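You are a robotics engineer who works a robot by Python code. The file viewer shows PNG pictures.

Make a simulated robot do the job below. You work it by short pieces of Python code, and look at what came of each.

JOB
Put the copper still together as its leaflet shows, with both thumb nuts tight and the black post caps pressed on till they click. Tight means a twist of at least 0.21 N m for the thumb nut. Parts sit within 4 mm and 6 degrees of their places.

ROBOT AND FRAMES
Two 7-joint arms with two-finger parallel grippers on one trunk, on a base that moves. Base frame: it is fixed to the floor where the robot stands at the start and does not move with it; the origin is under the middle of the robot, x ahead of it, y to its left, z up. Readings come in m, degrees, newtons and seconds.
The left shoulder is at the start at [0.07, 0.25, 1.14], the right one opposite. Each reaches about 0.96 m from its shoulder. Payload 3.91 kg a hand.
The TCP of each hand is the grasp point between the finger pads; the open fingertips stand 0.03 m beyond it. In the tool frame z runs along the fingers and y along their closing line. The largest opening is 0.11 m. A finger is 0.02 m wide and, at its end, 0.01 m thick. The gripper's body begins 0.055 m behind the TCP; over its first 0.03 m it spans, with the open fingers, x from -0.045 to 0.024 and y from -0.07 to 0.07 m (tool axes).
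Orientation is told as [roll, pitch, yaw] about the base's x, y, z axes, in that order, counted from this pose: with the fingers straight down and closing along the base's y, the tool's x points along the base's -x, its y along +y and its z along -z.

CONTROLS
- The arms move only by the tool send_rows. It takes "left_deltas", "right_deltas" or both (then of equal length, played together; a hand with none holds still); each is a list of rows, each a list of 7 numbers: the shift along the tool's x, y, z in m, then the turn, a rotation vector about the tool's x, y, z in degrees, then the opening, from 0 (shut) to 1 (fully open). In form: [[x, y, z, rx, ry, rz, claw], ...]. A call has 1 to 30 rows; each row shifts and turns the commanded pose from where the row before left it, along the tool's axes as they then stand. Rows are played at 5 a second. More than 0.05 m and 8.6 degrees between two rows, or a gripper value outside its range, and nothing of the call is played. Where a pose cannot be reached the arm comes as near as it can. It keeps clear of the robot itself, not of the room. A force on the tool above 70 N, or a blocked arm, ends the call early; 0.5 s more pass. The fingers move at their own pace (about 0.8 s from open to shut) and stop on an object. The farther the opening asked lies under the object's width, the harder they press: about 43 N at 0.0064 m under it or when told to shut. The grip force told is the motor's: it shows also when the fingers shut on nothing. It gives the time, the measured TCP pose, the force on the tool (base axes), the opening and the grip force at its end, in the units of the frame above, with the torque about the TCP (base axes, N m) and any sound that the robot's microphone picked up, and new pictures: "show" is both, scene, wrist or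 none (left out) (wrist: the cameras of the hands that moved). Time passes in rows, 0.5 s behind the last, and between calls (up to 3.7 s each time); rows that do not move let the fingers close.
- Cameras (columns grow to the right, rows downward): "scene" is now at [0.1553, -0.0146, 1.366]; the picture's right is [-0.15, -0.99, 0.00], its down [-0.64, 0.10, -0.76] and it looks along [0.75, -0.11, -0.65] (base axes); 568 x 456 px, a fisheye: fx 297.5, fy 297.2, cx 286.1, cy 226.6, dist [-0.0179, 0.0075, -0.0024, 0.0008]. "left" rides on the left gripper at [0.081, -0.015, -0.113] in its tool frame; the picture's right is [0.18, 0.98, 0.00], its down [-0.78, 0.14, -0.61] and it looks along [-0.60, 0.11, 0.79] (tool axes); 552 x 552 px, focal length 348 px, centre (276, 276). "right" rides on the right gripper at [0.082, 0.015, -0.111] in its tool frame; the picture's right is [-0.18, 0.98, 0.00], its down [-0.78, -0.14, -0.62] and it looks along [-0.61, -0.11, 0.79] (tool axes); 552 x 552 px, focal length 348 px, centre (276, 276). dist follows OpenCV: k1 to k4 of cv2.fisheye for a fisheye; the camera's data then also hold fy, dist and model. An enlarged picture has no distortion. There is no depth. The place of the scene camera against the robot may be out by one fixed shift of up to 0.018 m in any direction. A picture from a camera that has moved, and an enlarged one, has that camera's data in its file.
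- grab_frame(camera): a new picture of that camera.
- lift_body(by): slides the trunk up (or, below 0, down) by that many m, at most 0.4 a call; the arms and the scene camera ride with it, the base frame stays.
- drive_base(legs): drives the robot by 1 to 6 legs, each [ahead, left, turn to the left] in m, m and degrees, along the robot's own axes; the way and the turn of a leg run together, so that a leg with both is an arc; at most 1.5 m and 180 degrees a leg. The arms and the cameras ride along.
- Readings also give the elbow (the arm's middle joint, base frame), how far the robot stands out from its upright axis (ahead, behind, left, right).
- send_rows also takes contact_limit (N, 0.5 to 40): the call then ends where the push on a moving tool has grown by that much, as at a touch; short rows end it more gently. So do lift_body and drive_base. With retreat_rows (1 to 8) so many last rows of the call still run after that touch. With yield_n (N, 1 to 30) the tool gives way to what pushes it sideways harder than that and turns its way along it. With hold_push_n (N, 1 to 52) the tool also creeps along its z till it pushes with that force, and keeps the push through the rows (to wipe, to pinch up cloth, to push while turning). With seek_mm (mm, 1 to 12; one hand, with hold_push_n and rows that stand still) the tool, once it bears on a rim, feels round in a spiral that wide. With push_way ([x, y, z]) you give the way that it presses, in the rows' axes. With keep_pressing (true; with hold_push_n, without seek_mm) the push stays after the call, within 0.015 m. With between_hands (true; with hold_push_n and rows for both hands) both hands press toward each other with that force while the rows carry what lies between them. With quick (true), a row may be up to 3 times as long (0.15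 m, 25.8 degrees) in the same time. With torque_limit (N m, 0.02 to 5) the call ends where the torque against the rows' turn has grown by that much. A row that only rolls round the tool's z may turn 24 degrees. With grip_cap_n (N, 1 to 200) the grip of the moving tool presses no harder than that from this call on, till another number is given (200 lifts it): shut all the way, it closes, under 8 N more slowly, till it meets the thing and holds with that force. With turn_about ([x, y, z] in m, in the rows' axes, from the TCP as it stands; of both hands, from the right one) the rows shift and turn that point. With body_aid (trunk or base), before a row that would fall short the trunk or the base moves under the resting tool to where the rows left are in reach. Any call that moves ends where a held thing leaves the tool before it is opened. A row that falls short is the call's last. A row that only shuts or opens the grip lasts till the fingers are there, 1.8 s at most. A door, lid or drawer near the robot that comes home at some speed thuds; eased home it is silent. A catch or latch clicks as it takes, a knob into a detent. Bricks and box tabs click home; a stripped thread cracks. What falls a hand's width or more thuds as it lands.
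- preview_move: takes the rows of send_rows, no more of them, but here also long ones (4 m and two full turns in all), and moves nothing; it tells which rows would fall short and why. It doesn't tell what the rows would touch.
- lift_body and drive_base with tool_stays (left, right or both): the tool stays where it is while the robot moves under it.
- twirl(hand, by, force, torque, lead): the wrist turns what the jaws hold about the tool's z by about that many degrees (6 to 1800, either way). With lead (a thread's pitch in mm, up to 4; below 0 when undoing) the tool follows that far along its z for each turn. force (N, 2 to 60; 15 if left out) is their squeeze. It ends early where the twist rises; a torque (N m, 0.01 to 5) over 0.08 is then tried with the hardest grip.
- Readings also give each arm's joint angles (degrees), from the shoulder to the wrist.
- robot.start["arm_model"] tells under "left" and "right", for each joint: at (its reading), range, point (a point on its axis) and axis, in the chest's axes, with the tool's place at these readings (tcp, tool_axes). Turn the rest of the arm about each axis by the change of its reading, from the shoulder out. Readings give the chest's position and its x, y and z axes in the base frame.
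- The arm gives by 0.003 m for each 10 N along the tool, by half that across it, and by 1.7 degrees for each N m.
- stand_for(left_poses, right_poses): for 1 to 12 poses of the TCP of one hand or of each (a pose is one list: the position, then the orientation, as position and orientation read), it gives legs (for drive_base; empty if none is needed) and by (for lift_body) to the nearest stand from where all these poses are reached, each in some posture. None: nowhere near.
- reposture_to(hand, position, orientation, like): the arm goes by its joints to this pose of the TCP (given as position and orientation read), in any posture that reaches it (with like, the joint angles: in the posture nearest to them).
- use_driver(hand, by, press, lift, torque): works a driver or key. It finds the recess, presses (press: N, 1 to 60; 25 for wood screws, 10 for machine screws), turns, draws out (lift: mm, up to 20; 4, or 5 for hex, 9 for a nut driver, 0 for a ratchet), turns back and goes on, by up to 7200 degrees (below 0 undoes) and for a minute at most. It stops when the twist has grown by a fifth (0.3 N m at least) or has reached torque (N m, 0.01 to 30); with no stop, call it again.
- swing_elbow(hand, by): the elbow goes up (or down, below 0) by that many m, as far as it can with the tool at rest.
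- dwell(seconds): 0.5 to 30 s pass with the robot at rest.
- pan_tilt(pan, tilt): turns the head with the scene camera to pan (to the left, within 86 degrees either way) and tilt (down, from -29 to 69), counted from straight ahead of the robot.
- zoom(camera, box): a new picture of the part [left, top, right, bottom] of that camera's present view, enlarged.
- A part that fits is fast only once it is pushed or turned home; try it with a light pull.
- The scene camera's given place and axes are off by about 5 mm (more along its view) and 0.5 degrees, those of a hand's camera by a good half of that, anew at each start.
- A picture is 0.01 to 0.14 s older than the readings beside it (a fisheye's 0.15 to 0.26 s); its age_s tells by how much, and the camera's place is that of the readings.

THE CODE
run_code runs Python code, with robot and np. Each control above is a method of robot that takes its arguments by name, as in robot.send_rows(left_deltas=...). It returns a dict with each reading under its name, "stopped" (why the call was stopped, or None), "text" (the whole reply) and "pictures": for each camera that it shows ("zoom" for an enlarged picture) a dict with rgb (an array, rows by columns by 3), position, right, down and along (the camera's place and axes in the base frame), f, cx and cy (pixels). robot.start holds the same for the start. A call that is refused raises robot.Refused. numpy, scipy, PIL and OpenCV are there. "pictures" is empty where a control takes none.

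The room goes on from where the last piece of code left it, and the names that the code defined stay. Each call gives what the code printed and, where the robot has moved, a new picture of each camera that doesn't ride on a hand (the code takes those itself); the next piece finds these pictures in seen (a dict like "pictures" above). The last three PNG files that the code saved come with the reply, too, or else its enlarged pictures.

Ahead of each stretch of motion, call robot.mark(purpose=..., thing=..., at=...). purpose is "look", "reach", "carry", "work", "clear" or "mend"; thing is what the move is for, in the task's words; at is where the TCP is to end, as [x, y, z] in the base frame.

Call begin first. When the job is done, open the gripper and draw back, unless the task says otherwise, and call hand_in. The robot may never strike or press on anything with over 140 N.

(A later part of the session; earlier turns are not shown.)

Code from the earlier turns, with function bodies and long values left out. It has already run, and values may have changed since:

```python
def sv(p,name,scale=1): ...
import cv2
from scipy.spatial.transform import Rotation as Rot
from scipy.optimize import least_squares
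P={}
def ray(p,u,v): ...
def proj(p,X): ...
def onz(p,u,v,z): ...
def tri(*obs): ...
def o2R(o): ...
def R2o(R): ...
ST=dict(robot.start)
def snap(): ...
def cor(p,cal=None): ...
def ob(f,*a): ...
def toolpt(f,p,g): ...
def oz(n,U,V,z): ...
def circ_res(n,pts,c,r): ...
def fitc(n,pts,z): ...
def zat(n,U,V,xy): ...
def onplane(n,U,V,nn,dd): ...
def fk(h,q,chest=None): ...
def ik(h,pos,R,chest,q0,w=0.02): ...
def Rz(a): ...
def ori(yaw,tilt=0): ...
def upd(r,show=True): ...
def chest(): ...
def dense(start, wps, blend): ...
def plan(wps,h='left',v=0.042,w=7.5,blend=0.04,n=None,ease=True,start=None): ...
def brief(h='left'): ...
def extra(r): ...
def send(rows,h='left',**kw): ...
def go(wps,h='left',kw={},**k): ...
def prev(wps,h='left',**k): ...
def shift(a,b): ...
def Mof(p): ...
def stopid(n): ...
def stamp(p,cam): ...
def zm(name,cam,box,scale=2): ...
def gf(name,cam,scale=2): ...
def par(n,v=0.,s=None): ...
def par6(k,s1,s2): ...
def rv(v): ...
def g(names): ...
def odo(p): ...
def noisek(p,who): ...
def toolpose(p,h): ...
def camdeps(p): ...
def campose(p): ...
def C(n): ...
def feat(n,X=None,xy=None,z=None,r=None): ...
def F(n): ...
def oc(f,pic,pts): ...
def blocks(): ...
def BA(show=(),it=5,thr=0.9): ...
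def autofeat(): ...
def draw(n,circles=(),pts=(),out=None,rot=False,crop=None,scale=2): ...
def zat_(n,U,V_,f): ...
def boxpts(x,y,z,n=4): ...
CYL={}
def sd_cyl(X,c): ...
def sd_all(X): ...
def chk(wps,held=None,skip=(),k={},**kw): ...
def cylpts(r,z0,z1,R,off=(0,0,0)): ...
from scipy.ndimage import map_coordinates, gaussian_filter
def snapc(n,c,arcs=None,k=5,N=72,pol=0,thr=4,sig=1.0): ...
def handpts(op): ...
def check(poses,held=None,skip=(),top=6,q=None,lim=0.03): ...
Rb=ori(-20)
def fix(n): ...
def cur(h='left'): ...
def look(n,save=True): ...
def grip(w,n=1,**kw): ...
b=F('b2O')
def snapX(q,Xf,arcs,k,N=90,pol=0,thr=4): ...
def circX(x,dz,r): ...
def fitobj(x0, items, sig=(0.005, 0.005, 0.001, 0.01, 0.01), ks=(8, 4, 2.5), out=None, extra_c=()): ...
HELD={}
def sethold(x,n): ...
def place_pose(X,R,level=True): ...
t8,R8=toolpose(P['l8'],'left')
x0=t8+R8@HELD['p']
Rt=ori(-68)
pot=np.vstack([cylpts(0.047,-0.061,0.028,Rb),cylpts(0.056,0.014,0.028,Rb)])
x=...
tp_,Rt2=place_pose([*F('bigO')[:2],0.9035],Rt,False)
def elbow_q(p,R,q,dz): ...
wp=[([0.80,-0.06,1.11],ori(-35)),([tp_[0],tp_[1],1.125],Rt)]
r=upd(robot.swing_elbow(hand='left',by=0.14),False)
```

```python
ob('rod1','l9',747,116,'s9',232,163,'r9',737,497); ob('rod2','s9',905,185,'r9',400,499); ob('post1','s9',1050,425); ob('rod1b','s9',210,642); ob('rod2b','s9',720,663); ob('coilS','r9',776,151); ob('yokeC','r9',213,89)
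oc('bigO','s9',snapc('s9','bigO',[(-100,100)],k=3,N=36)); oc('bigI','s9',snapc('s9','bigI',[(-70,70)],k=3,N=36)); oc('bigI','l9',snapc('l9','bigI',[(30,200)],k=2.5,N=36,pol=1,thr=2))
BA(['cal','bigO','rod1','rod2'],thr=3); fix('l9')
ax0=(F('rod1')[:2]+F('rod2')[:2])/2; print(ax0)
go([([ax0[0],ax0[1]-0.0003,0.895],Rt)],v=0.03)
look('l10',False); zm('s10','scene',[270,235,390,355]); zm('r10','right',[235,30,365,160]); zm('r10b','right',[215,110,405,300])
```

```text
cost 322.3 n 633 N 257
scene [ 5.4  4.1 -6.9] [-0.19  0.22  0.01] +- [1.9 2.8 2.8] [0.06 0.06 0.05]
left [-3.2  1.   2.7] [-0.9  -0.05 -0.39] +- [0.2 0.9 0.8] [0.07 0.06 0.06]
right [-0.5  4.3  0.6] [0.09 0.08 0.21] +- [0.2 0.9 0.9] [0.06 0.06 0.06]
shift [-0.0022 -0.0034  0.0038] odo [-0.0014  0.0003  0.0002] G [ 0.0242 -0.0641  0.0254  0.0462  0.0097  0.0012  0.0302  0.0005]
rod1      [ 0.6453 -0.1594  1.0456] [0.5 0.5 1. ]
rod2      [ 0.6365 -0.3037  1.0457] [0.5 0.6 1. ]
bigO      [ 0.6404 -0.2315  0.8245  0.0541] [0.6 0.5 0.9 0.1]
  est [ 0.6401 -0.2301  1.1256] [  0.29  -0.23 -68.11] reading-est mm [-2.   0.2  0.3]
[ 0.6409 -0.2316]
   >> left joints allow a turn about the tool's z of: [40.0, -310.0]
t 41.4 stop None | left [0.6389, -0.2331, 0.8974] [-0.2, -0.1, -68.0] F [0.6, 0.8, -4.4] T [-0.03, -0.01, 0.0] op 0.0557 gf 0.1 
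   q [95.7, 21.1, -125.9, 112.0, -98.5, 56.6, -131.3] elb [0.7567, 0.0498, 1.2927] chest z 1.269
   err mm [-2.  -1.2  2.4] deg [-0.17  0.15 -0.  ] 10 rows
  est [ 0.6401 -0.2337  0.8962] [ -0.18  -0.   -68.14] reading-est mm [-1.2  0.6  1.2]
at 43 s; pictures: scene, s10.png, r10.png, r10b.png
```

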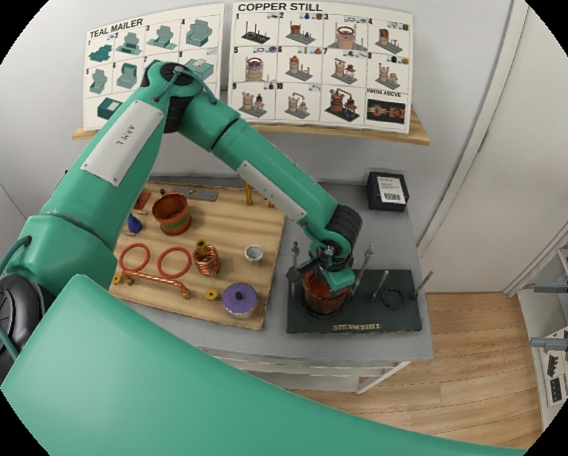

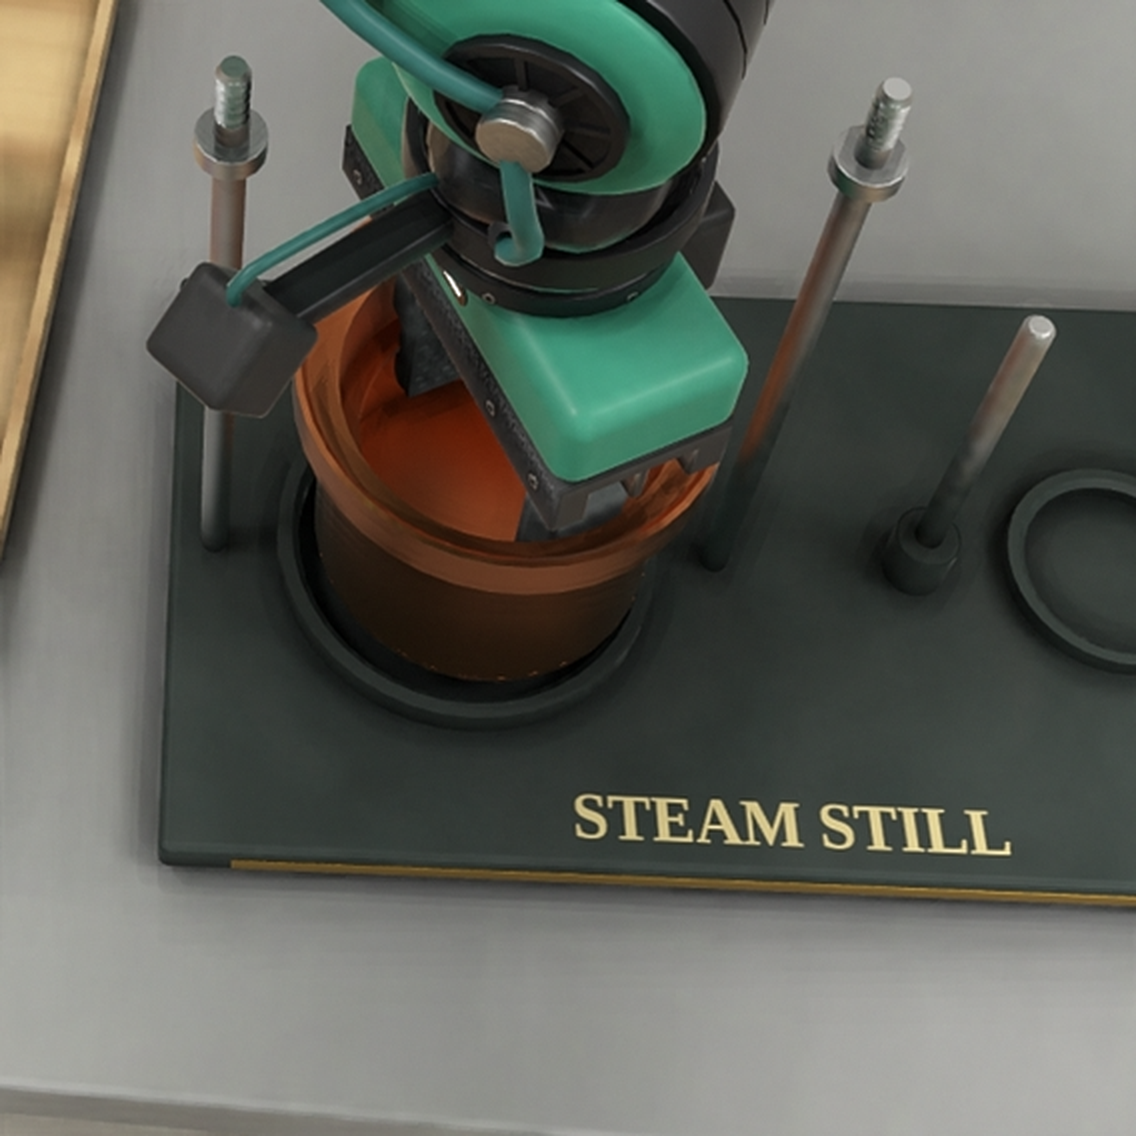

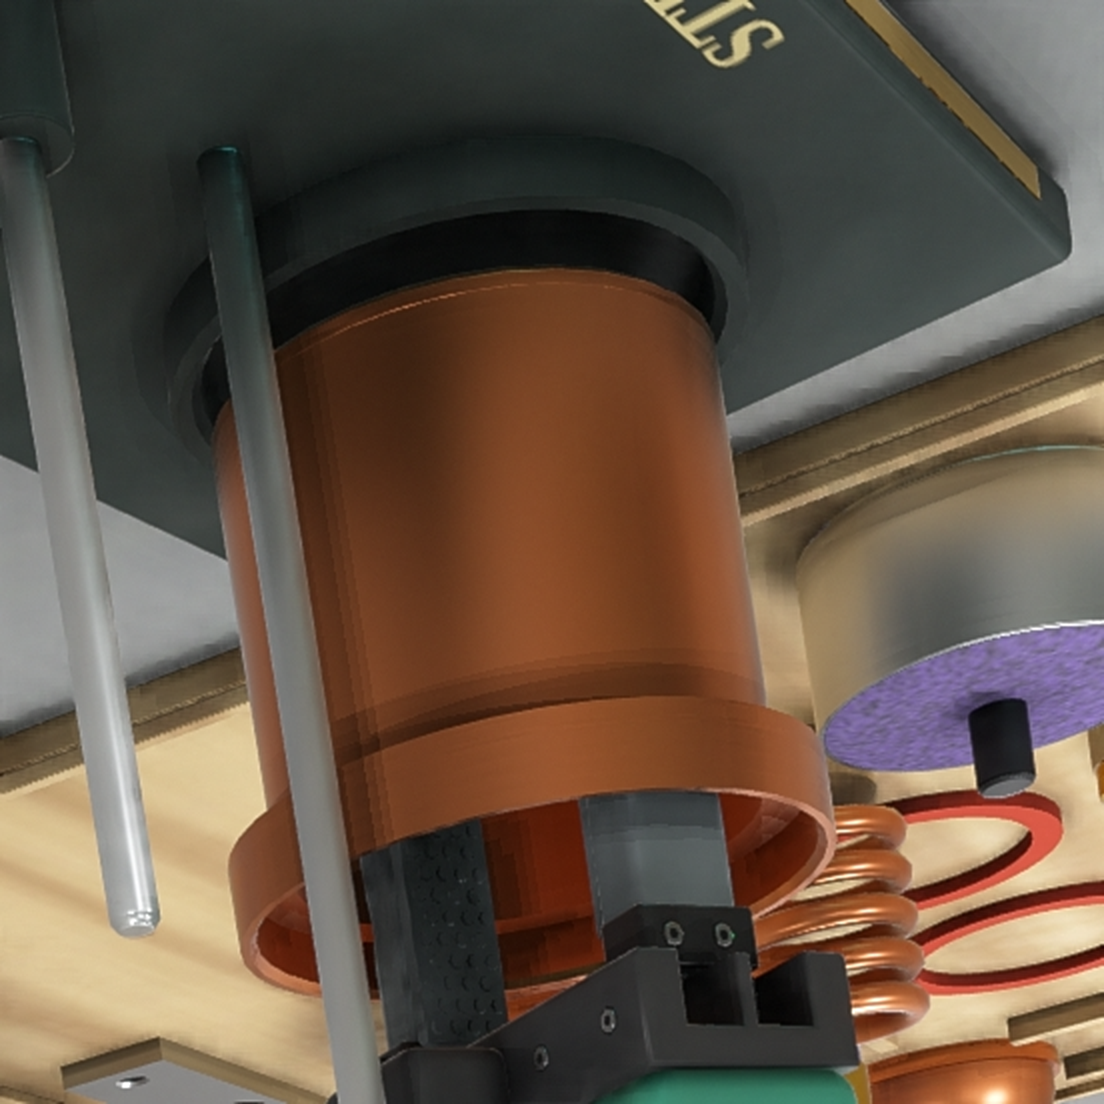

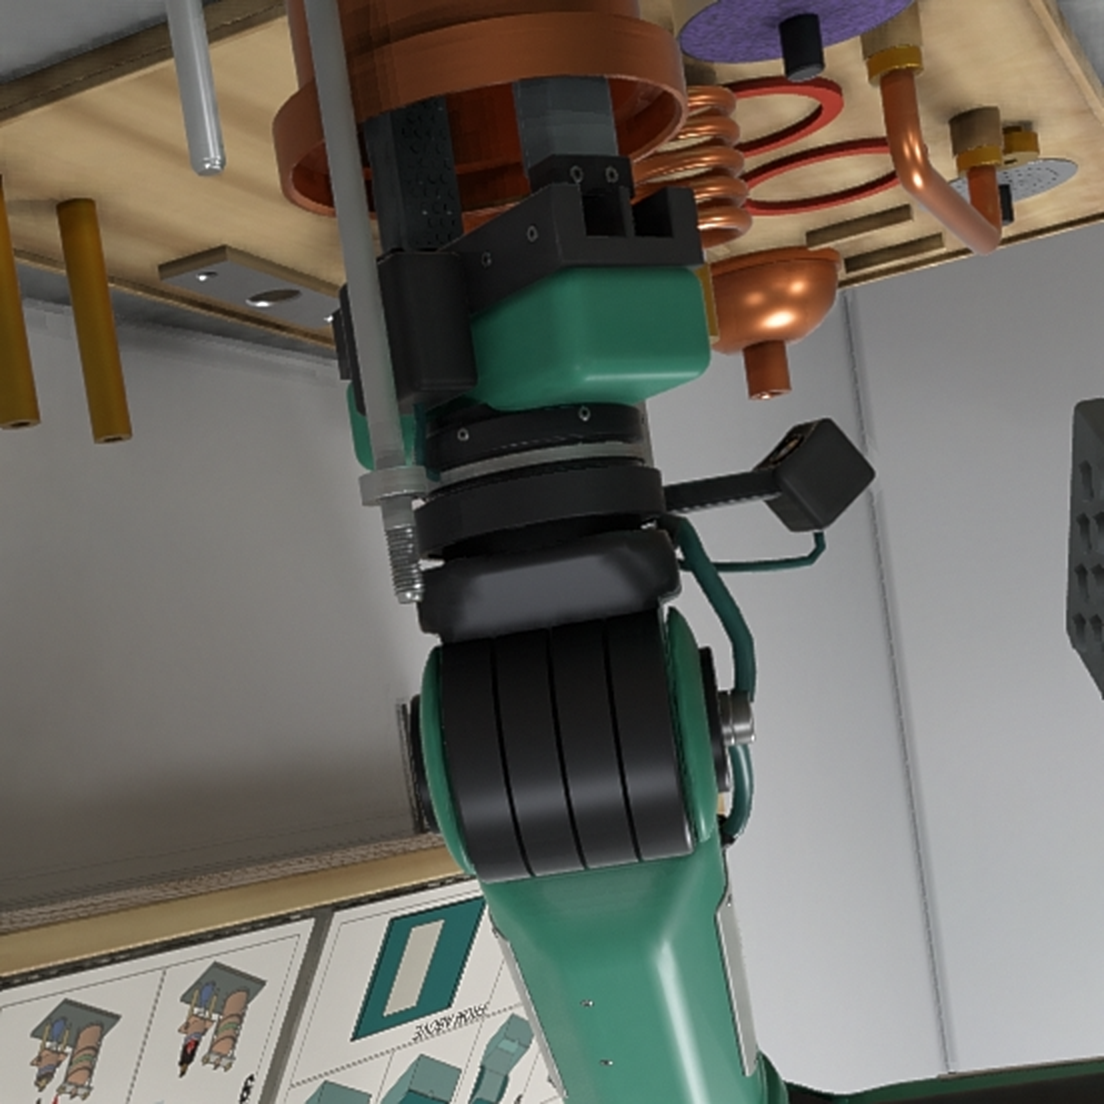

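```python
REFS={'scene':['s9','s4a','s4b','s4c','s4d','s5a'],'right':['r5a','r9','r3b']}
def C(n):
    q=dict(P[n]); src=P[n]
    if 'reg' in q: ref,sh=q['reg']; src=P[ref]; q['cx']=q['cx']+sh[0]; q['cy']=q['cy']+sh[1]
    t,M=campose(src); q['position']=t; q['right'],q['down'],q['along']=M.T; return q
def gray(im):
    a=cv2.cvtColor(im,cv2.COLOR_RGB2GRAY).astype(np.float32); a=np.log(a+12); a=cv2.GaussianBlur(a,(0,0),0.8)-cv2.GaussianBlur(a,(0,0),6); return np.clip(128+a*260,0,255).astype(np.uint8)
def reg(n,refs=None):
    p=P[n]; B=gray(p['rgb']); best=None
    for ref in refs or REFS[p['cam']]:
        q=P[ref]; s=p['f']/q['f']; A=np.array([[s,0,p['cx']-.5-s*(q['cx']-.5)],[0,s,p['cy']-.5-s*(q['cy']-.5)]])
        I=gray(cv2.warpAffine(q['rgb'],A,B.shape[::-1],flags=cv2.INTER_CUBIC,borderMode=cv2.BORDER_REPLICATE)); m=cv2.erode(cv2.warpAffine(np.full(q['rgb'].shape[:2],255,np.uint8),A,B.shape[::-1]),np.ones((25,25),np.uint8),borderValue=0)
        if (m>0).sum()<2000: continue
        f0=cv2.goodFeaturesToTrack(I,200,0.03,10,mask=m)
        if f0 is None: continue
        f1,st,er=cv2.calcOpticalFlowPyrLK(I,B,f0,None,winSize=(17,17),maxLevel=2); d=(f1-f0)[(st[:,0]==1)&(er[:,0]<16),0]
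        if len(d)<4: continue
        cnt=(np.linalg.norm(d[:,None]-d[None],axis=2)<0.9).sum(1); i=cnt.argmax(); sh=d[np.linalg.norm(d-d[i],axis=1)<0.9].mean(0)
        if best is None or cnt[i]>best[0]: best=(cnt[i],ref,sh)
    if best: p['reg']=best[1:]
    print('  reg',n,best)
def zs(n,X,half,cam='scene',rot=None):
    # zoom centred on a world point, registered to earlier pictures
    base=dict(seen['scene']) if cam=='scene' else dict(P['r3'])
    if cam=='right': base=C('r5a'); base.update(f=347.8,cx=276.,cy=276.)
    u,v=proj(base,np.array(X,float)); W_,H_=(568,456) if cam=='scene' else (552,552)
    u=np.clip(u,half,W_-half); v=np.clip(v,half,H_-half); zm(n,cam,[u-half,v-half,u+half,v+half]); reg(n)
reg('s10'); reg('r10')
t,R=toolpose(P['l10'],'left'); x0=t+R@HELD['p']; print(x0)
x=fitobj(x0,[('s10',-0.0894,0.0466,[(130,240)]),('r10',-0.0894,0.0466,[(190,290)]),('r10',0,0.0558,[(837,838),(242,955),(620,793),(740,789),(430,832)],'pts'),('s10',0,0.0558,[(520,566),(296,385),(380,515),(650,538)],'pts')],sig=(.003,.003,.001,.006,.006),ks=(4,3),extra_c=['bigI','bigO'])
print('bottom centre',circX(x,-0.0894,0)(np.zeros(1),1),'target',ax0)
```

```text
reg s10 (np.int64(42), 's4b', array([ 0.6527, -1.054 ], dtype=float32))
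  reg r10 (np.int64(25), 'r5a', array([0.1961, 0.0094], dtype=float32))
[ 0.64   -0.2336  0.9244]
  fit [ 0.639  -0.2339  0.9252] tilt [ 0.15 -0.02] sd [0.3 0.4 0.3] [0.3 0.2] n [24, 16, 5, 4] rms 0.85
bottom centre [[ 0.6391 -0.2336  0.8358]] target [ 0.6409 -0.2316]
at 43 s; pictures: s10.png, r10.png
```

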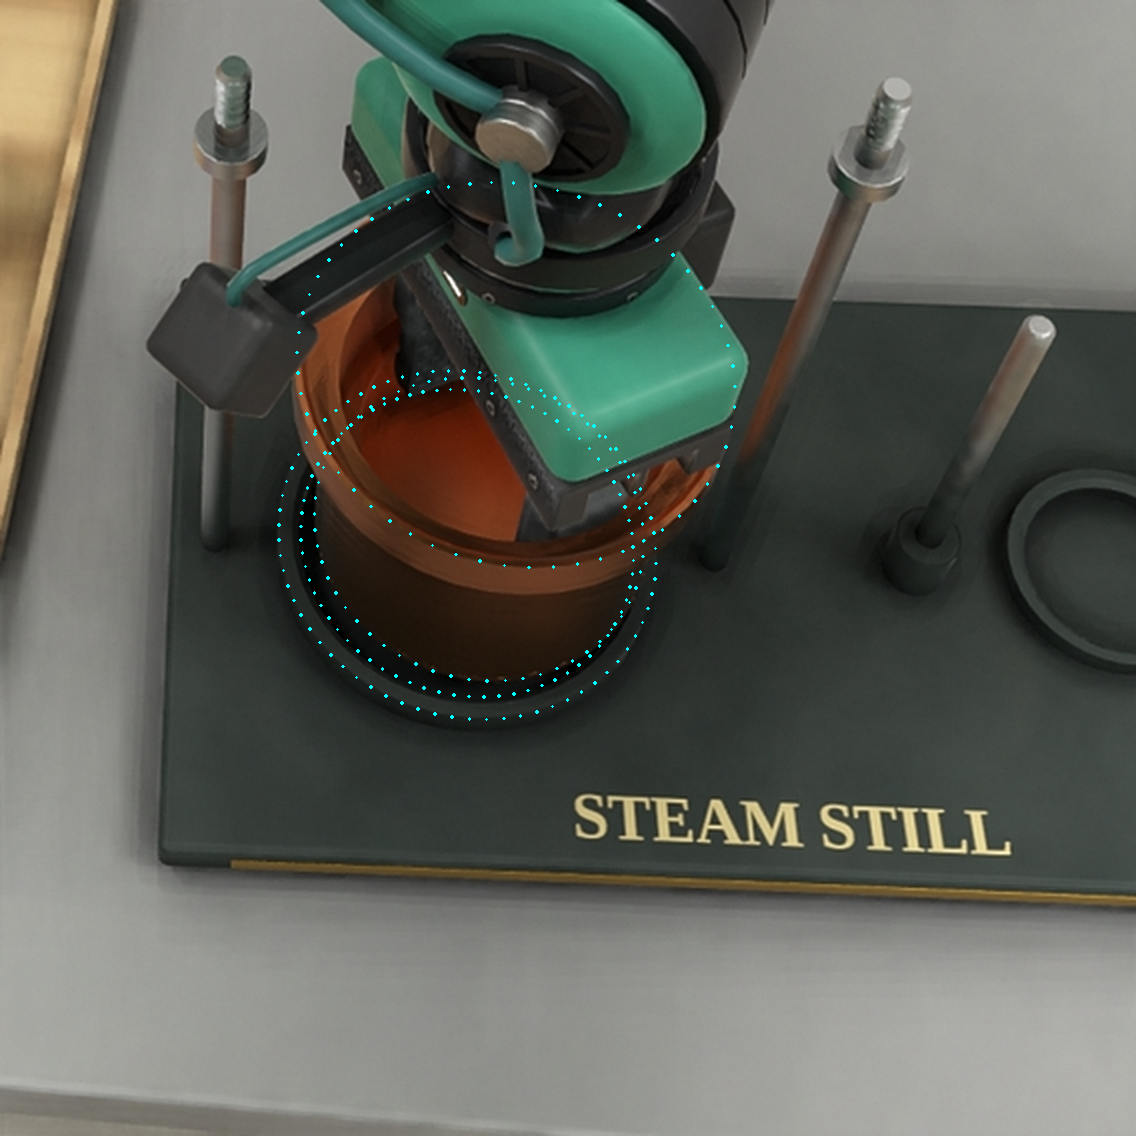

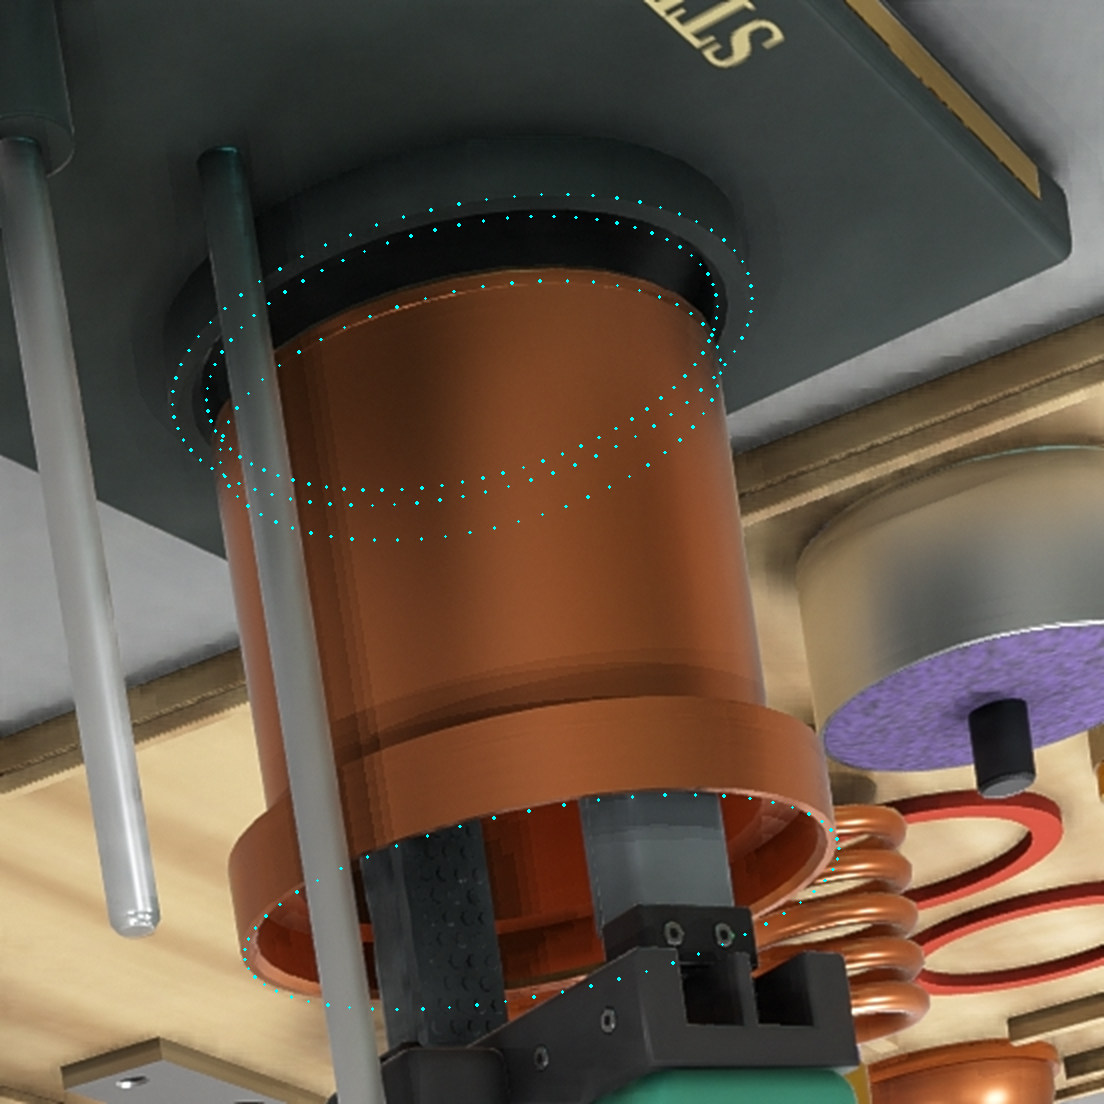

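```python
def down(dxy,dz,lim=6,first=0.005,v=0.005,R=None,**kw):
    p,R_,_=cur(); R=R_ if R is None else R
    a=p+[dxy[0],dxy[1],-first]; b=a+[0,0,first-dz]
    return go([(a,R),(b,R)],v=v,blend=0.001,ease=False,kw=dict(contact_limit=lim,**kw))
down([0.0012,0.0020],0.024,lim=8)
look('l11',False); zs('r11',[0.641,-0.232,0.86],65,'right')
```

```text
>> left joints allow a turn about the tool's z of: [40.0, -310.0]
   >> stopped in row 5 (left hand): the force on the tool changed by as much as was asked; the commanded pose now lies on the row's line, as far along as the tool got
t 46.9 stop stopped in row 5 (left hand): the force on the tool changed by as much as was asked; the commanded pose now lies on the row's line, as far along as the tool got | left [0.6405, -0.231, 0.8779] [0.0, 0.2, -68.2] F [0.8, -0.3, -0.4] T [0.17, -0.02, -0.07] op 0.0557 gf 0.0 
   q [93.7, 20.7, -126.6, 110.4, -100.0, 55.9, -131.5] elb [0.7574, 0.052, 1.2822] chest z 1.2689
   err mm [-0.8  0.7  5.7] deg [ 0.25 -0.09 -0.07] 5 rows
  est [ 0.6421 -0.2319  0.8772] [ -0.13   0.25 -68.09] reading-est mm [-1.6  0.9  0.7]
  reg r11 (np.int64(23), 'r5a', array([0.059 , 0.0331], dtype=float32))
at 47 s; pictures: scene, r11.png
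```

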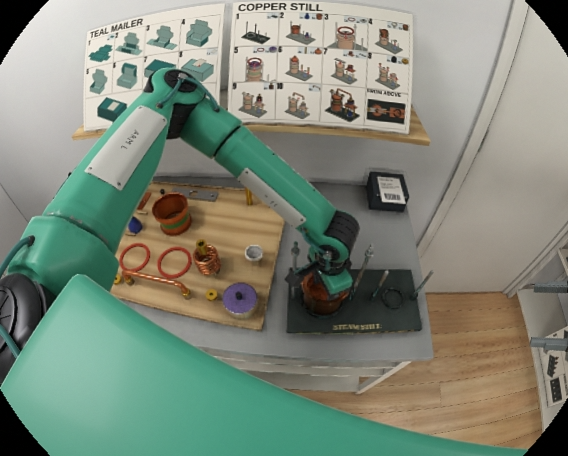

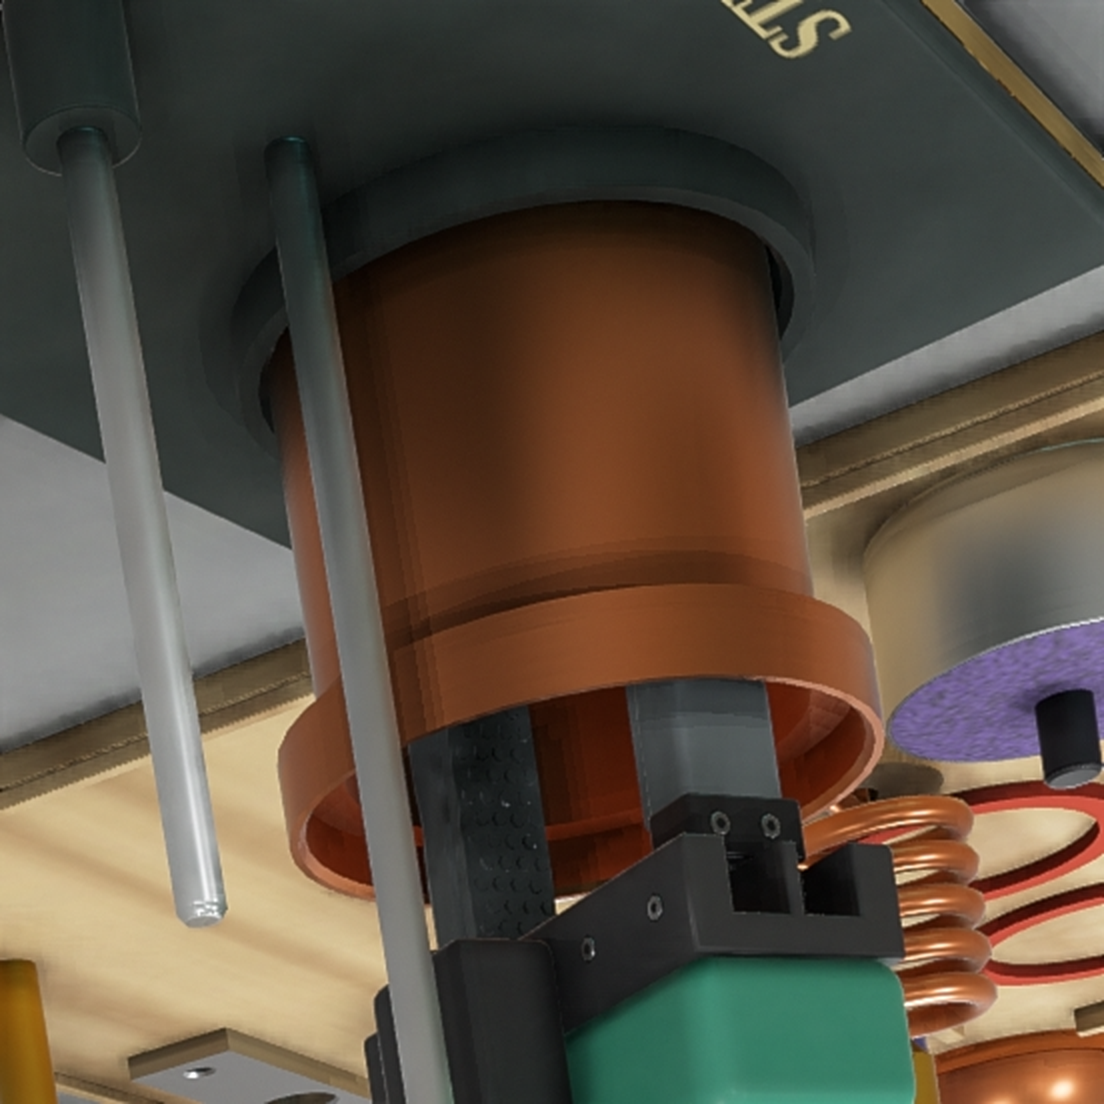

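```python
feat('flO',[0.881,0.338,0.8775,0.0095],xy='flaskN',z='flaskN.z'); feat('flN',[0.881,0.338,0.863,0.0095],xy='flaskN',r='flO.r'); feat('flB',[0.881,0.338,0.809,0.023],xy='flaskN',z='board')
oc('flO','s4d',[(464,452),(523,440),(498,425),(488,467)]); oc('flO','s2c',[(512,468),(577,455),(550,440),(540,484)]); oc('flN','s4d',[(510,493),(540,468)]); oc('flN','s2c',[(555,515),(590,490)]); oc('flB','s4d',[(627,545),(575,594),(607,578)]); oc('flB','s2c',[(671,580),(620,633),(655,612)])
BA(['flO','flN','flB'],thr=4)
CYL['boiler']=(*ax0,0.056,0.814,0.904)
f=F('flO'); p,R,_=cur()
robot.mark(purpose='clear',thing='boiler pot',at=[p[0],p[1],1.09])
wp=[([p[0],p[1],1.11],Rt,0.03),([0.80,0.25,1.02],ori(-15),0.045),([f[0],f[1],0.935],ori(0),0.045)]
rows,poses=plan(wp,blend=[0.03,0.08],start=(p,R,0.03)); check(poses+[(np.array([f[0],f[1],0.895]),ori(0),0.045)],skip=[('finger','boiler'),('finger','flask')]); print(len(rows),robot.preview_move(left_deltas=rows)['text'])
```

```text
cost 326.6 n 651 N 260
flO       [0.8823 0.3369 0.8775 0.0111] [1.1 1.  1.3 0.3]
flN       [0.8823 0.3369 0.8617 0.0111] [1.1 1.  1.5 0.3]
flB       [0.8823 0.3369 0.8087 0.0231] [1.1 1.  1.1 0.7]
  clear: [(('body', 'rod2c'), 13, 1), (('finger', 'rod1'), 18, 7), (('body', 'rod2'), 18, 0), (('wrist', 'shelf'), 18, 22), (('cam', 'rod1c'), 19, 0), (('ring', 'rod2c'), 23, 0)] ik err 0.0 q [ 108.   84. -140.   83.  -83.   59. -159.] elb [0.58 0.43 1.27]
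23 every row is in reach
at 49 s; pictures: scene
```

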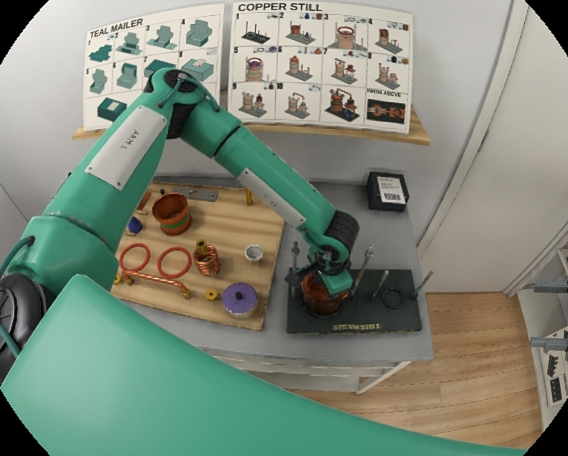

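```python
def release(w,up,thing,n=1,v=0.03,vec=None):
    p,R,_=cur(); tgt=p+(np.array([0,0,up]) if vec is None else np.array(vec))
    robot.mark(purpose='clear',thing=thing,at=tgt.tolist())
    rows,poses=plan([(tgt,R,w)],v=v,start=(p,R,w)); return send([[0,0,0,0,0,0,w/0.11]]*n+rows)
release(0.035,0.085,'boiler pot'); look('l12')
p,R,_=cur()
robot.mark(purpose='reach',thing='blue flask',at=[f[0],f[1],0.895])
go([([p[0],p[1],1.11],Rt,0.035),([0.80,0.25,1.02],ori(-15),0.045),([f[0],f[1],0.93],ori(0),0.045)],blend=[0.03,0.08])
look('l13'); draw('l13',['flO','flN','flB']); zs('s13',[0.641,-0.232,0.9],55)
```

```text
>> left joints allow a turn about the tool's z of: [30.0, -300.0]
t 51.4 stop None | left [0.6405, -0.2311, 0.9652] [-0.2, 0.0, -67.7] F [0.1, 0.3, -0.2] T [0.0, 0.0, -0.02] op 0.0346 gf 0.0 
   q [101.8, 23.7, -122.0, 116.0, -91.9, 60.7, -133.1] elb [0.7548, 0.0732, 1.3358] chest z 1.2719
  est [ 0.6392 -0.2324  0.9639] [ -0.27   0.06 -67.78] reading-est mm [1.3 1.3 1.3]
   >> left joints allow a turn about the tool's z of: [10.0, -330.0]
t 56.8 stop None | left [0.8843, 0.3387, 0.9318] [-0.1, -0.1, -0.1] F [-0.4, 0.2, -0.3] T [0.01, -0.02, 0.01] op 0.0447 gf 0.0 
   q [101.5, 88.3, -123.7, 85.5, -87.7, 67.6, -158.5] elb [0.5553, 0.4458, 1.2571] chest z 1.2663
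   err mm [2.  1.8 1.8] deg [-0.1 -0.1 -0.1] 21 rows
  est [0.8857 0.3372 0.9304] [-0.19 -0.13 -0.21] reading-est mm [-1.4  1.5  1.4]
  reg s13 (np.int64(43), 's9', array([ 4.4495, -4.3238], dtype=float32))
at 57 s; pictures: scene, l12.png, l13.png, s13.png
```

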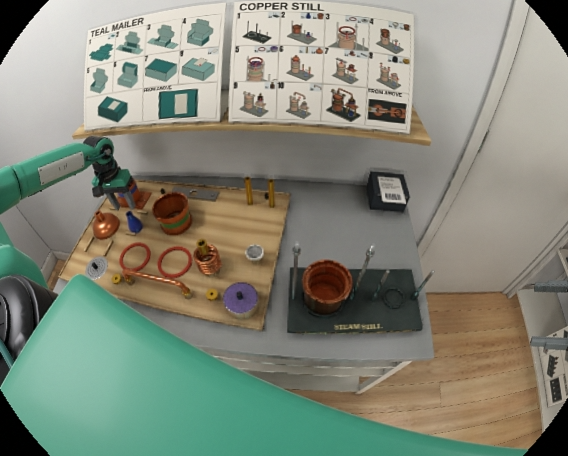

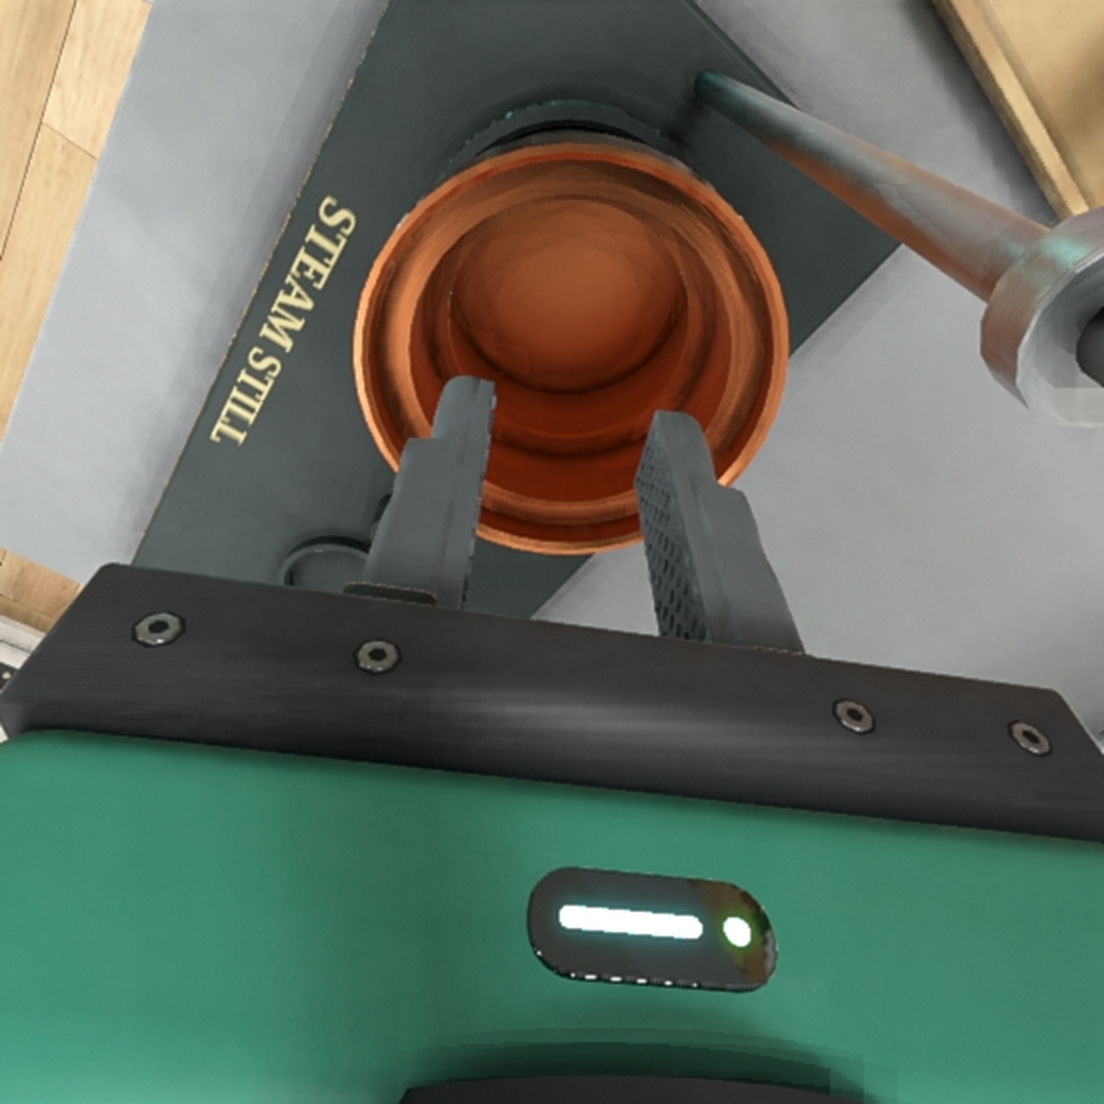

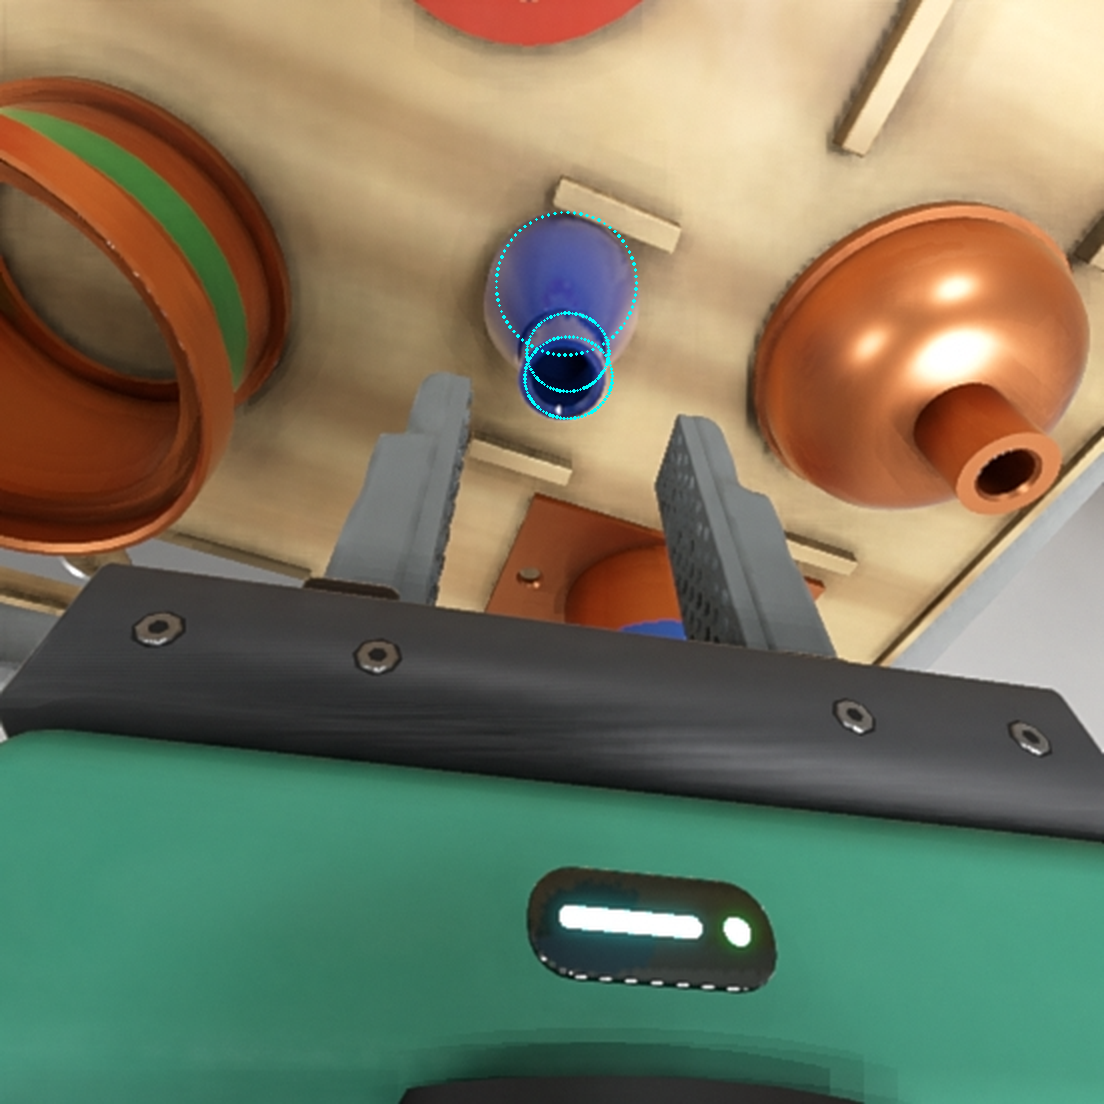

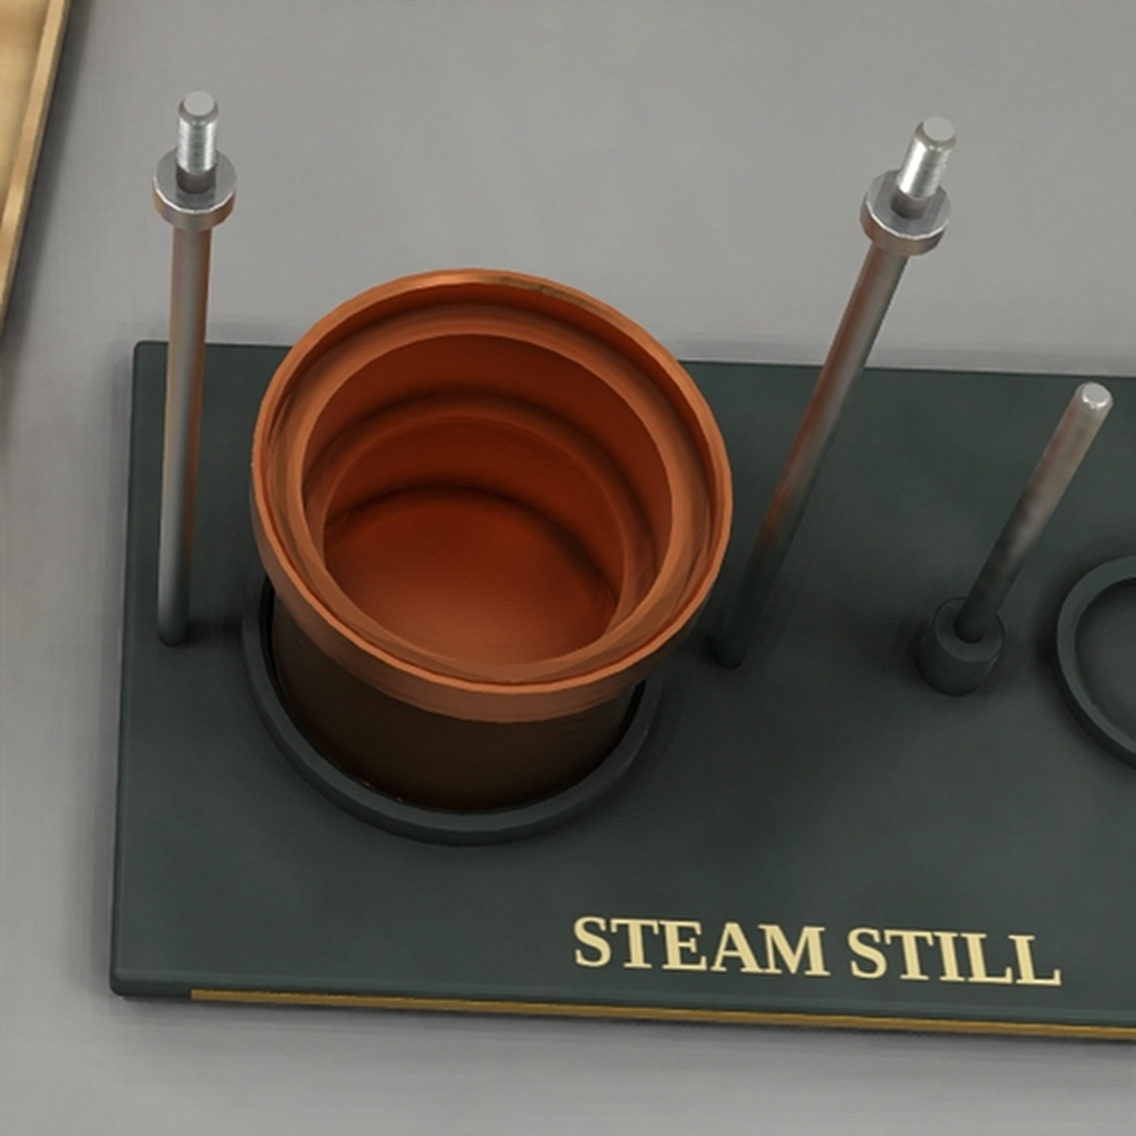

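```python
ob('flaskN','l13',563,378); ob('domeN','l13',1008,472); ob('cupH2','l13',529,578); ob('rail1','l13',680,232); ob('rail2','l13',562,183)
oc('flO','l13',[(519,380),(607,378),(563,419)]); oc('colO','l13',[(60,554),(180,350),(110,243)]); oc('colBot','l13',[(290,300),(200,131),(60,77)])
feat('b3O',[*ax0,0.904,0.056],xy='b3',r='boilO.r'); oc('b3O','l12',snapc('l12','b3O',[(-160,-115),(-80,-45),(0,50),(190,225)],k=2.5)); oc('b3O','s13',snapc('s13','b3O',[(-90,90)],k=2.5,N=36)); del P['s13']['reg']
ob('rod1','s13',199,103); ob('rod2','s13',937,129); ob('post1','s13',1094,395); ob('stripe','s13',191,994); ob('stripe','s9',229,971)
BA(['flO','domeN','colO','b3O','cal'],thr=3.5); fix('l13'); f=F('flO')
go([([f[0],f[1],0.915],ori(0)),([f[0],f[1],0.8945],ori(0))],v=0.014,blend=0.003)
send([[0,0,0,0,0,0,0]],grip_cap_n=20); look('l14')
```

```text
cost 347.8 n 709 N 281
scene [ 5.5  4.3 -7. ] [-0.19  0.24  0.  ] +- [1.9 2.8 2.8] [0.06 0.06 0.05]
left [-3.2  0.9  3.1] [-0.9  -0.07 -0.38] +- [0.2 0.9 0.8] [0.07 0.06 0.05]
right [-0.5  4.3  1. ] [0.11 0.06 0.2 ] +- [0.2 0.9 0.8] [0.06 0.06 0.06]
shift [-0.0016 -0.0033  0.0032] odo [-0.0011  0.0001  0.    ] G [ 0.0241 -0.0638  0.0254  0.0462  0.0096  0.0012  0.0304  0.0004]
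domeN     [0.8842 0.4579 0.8832] [1.  0.9 1.3]
colO      [0.9015 0.1957 0.8888 0.0553] [0.7 0.6 1.1 0.2]
flO       [0.8824 0.3362 0.8774 0.0111] [0.8 0.7 1.2 0.2]
b3O       [ 0.6418 -0.2324  0.9035  0.0558] [0.7 0.6 1.2 0.1]
  est [0.8855 0.3381 0.9306] [-0.17 -0.13 -0.24] reading-est mm [-1.2  0.6  1.2]
   >> left joints allow a turn about the tool's z of: [10.0, -330.0]
t 58.0 stop None | left [0.8826, 0.3367, 0.8948] [-0.1, -0.1, -0.1] F [0.0, -0.6, -0.5] T [0.02, 0.03, 0.01] op 0.0447 gf 0.0 
   q [96.9, 85.9, -125.5, 83.5, -85.9, 61.3, -158.7] elb [0.568, 0.4388, 1.2633] chest z 1.2663
   err mm [0.2 0.5 0.3] deg [-0.1 -0.1 -0.1] 5 rows
   >> left joints allow a turn about the tool's z of: [10.0, -330.0]
t 59.9 stop None | left [0.8816, 0.3363, 0.8949] [0.0, -0.1, 0.3] F [0.0, 0.9, -0.2] T [-0.01, 0.04, 0.01] op 0.021 gf 20.6 
   q [96.8, 85.9, -125.4, 83.7, -86.1, 61.5, -158.1] elb [0.568, 0.4388, 1.2633] chest z 1.2662
  est [0.8826 0.3363 0.8926] [-0.03 -0.11  0.19] reading-est mm [-1.  -0.   2.3]
at 60 s; pictures: scene, l14.png
```

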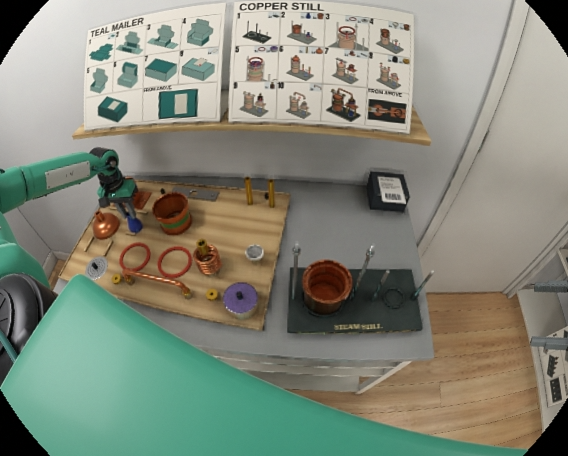

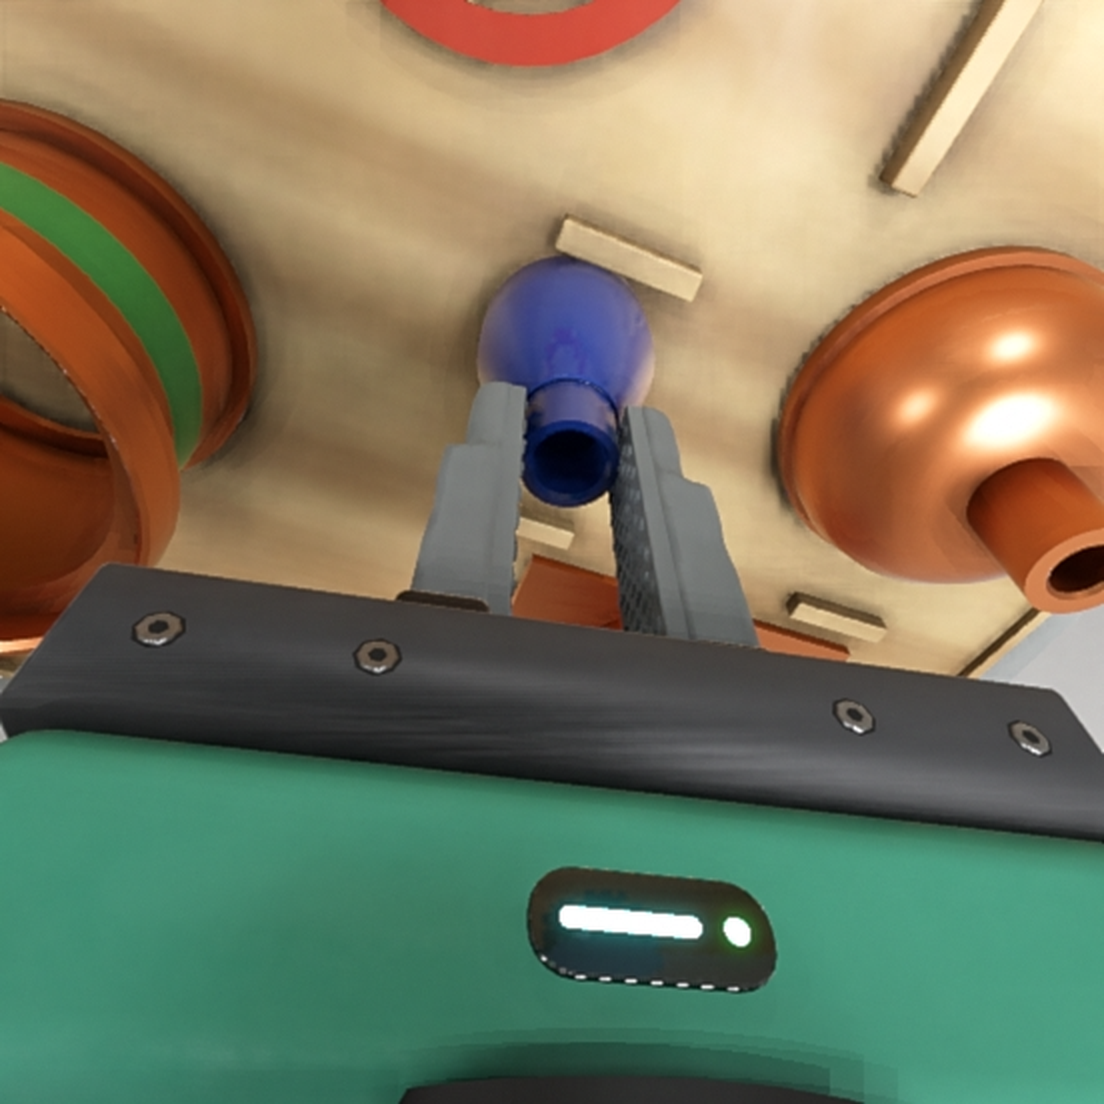

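```python
del CYL['flask']
axs=(F('post1')[:2]+F('post2')[:2])/2; print(axs,F('smlI'))
Rf=ori(-45); fl=cylpts(0.024,-0.085,-0.02,ori(0))
wp=[([0.875,0.33,0.98],ori(0)),([0.79,0.1,1.05],ori(-15)),([0.73,-0.38,1.05],ori(-42)),([*axs,1.0],Rf),([*axs,0.914],Rf)]
k=dict(blend=[0.04,0.15,0.07,0.03])
chk(wp+[([*axs,0.899],Rf)],fl,skip=[('held','board')],k=dict(blend=[0.04,0.15,0.07,0.03,0.001]))
robot.mark(purpose='carry',thing='blue flask',at=[*axs,0.899])
go(wp,**k); look('l15'); zs('s15',[*axs,0.86],50); zs('r15',[*axs,0.86],70,'right')
```

```text
[ 0.6298 -0.4168] [ 0.6299 -0.4171  0.8203  0.0249]
  clear: [(('body', 'post2'), 9, 25), (('body', 'post1'), 10, 25), (('wrist', 'shelf'), 21, 0), (('held', 'post1'), 25, 21), (('held', 'column'), 25, 3), (('held', 'post2'), 27, 23)] ik err 0.0 q [  86.    0. -112.   82.  -91.   68. -118.] elb [ 0.71 -0.08  1.23]
   26 rows: every row is in reach
   >> left joints allow a turn about the tool's z of: [50.0, -290.0]
t 66.1 stop None | left [0.6286, -0.4167, 0.9147] [0.2, 0.0, -44.9] F [-0.3, -0.5, 0.2] T [-0.01, 0.0, 0.01] op 0.021 gf 20.9 
   q [85.8, 1.7, -109.1, 84.2, -92.6, 70.5, -116.2] elb [0.72, -0.0776, 1.2304] chest z 1.267
   err mm [-1.2  0.1  0.7] deg [ 0.14 -0.14  0.1 ] 26 rows
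  est [ 0.63   -0.4178  0.9131] [  0.1    0.12 -44.99] reading-est mm [-1.4  1.1  1.6]
  reg s15 (np.int64(24), 's4a', array([-0.1424, -2.7242], dtype=float32))
  reg r15 (np.int64(8), 'r5a', array([0.5067, 0.1229], dtype=float32))
at 66 s; pictures: scene, l15.png, s15.png, r15.png
```

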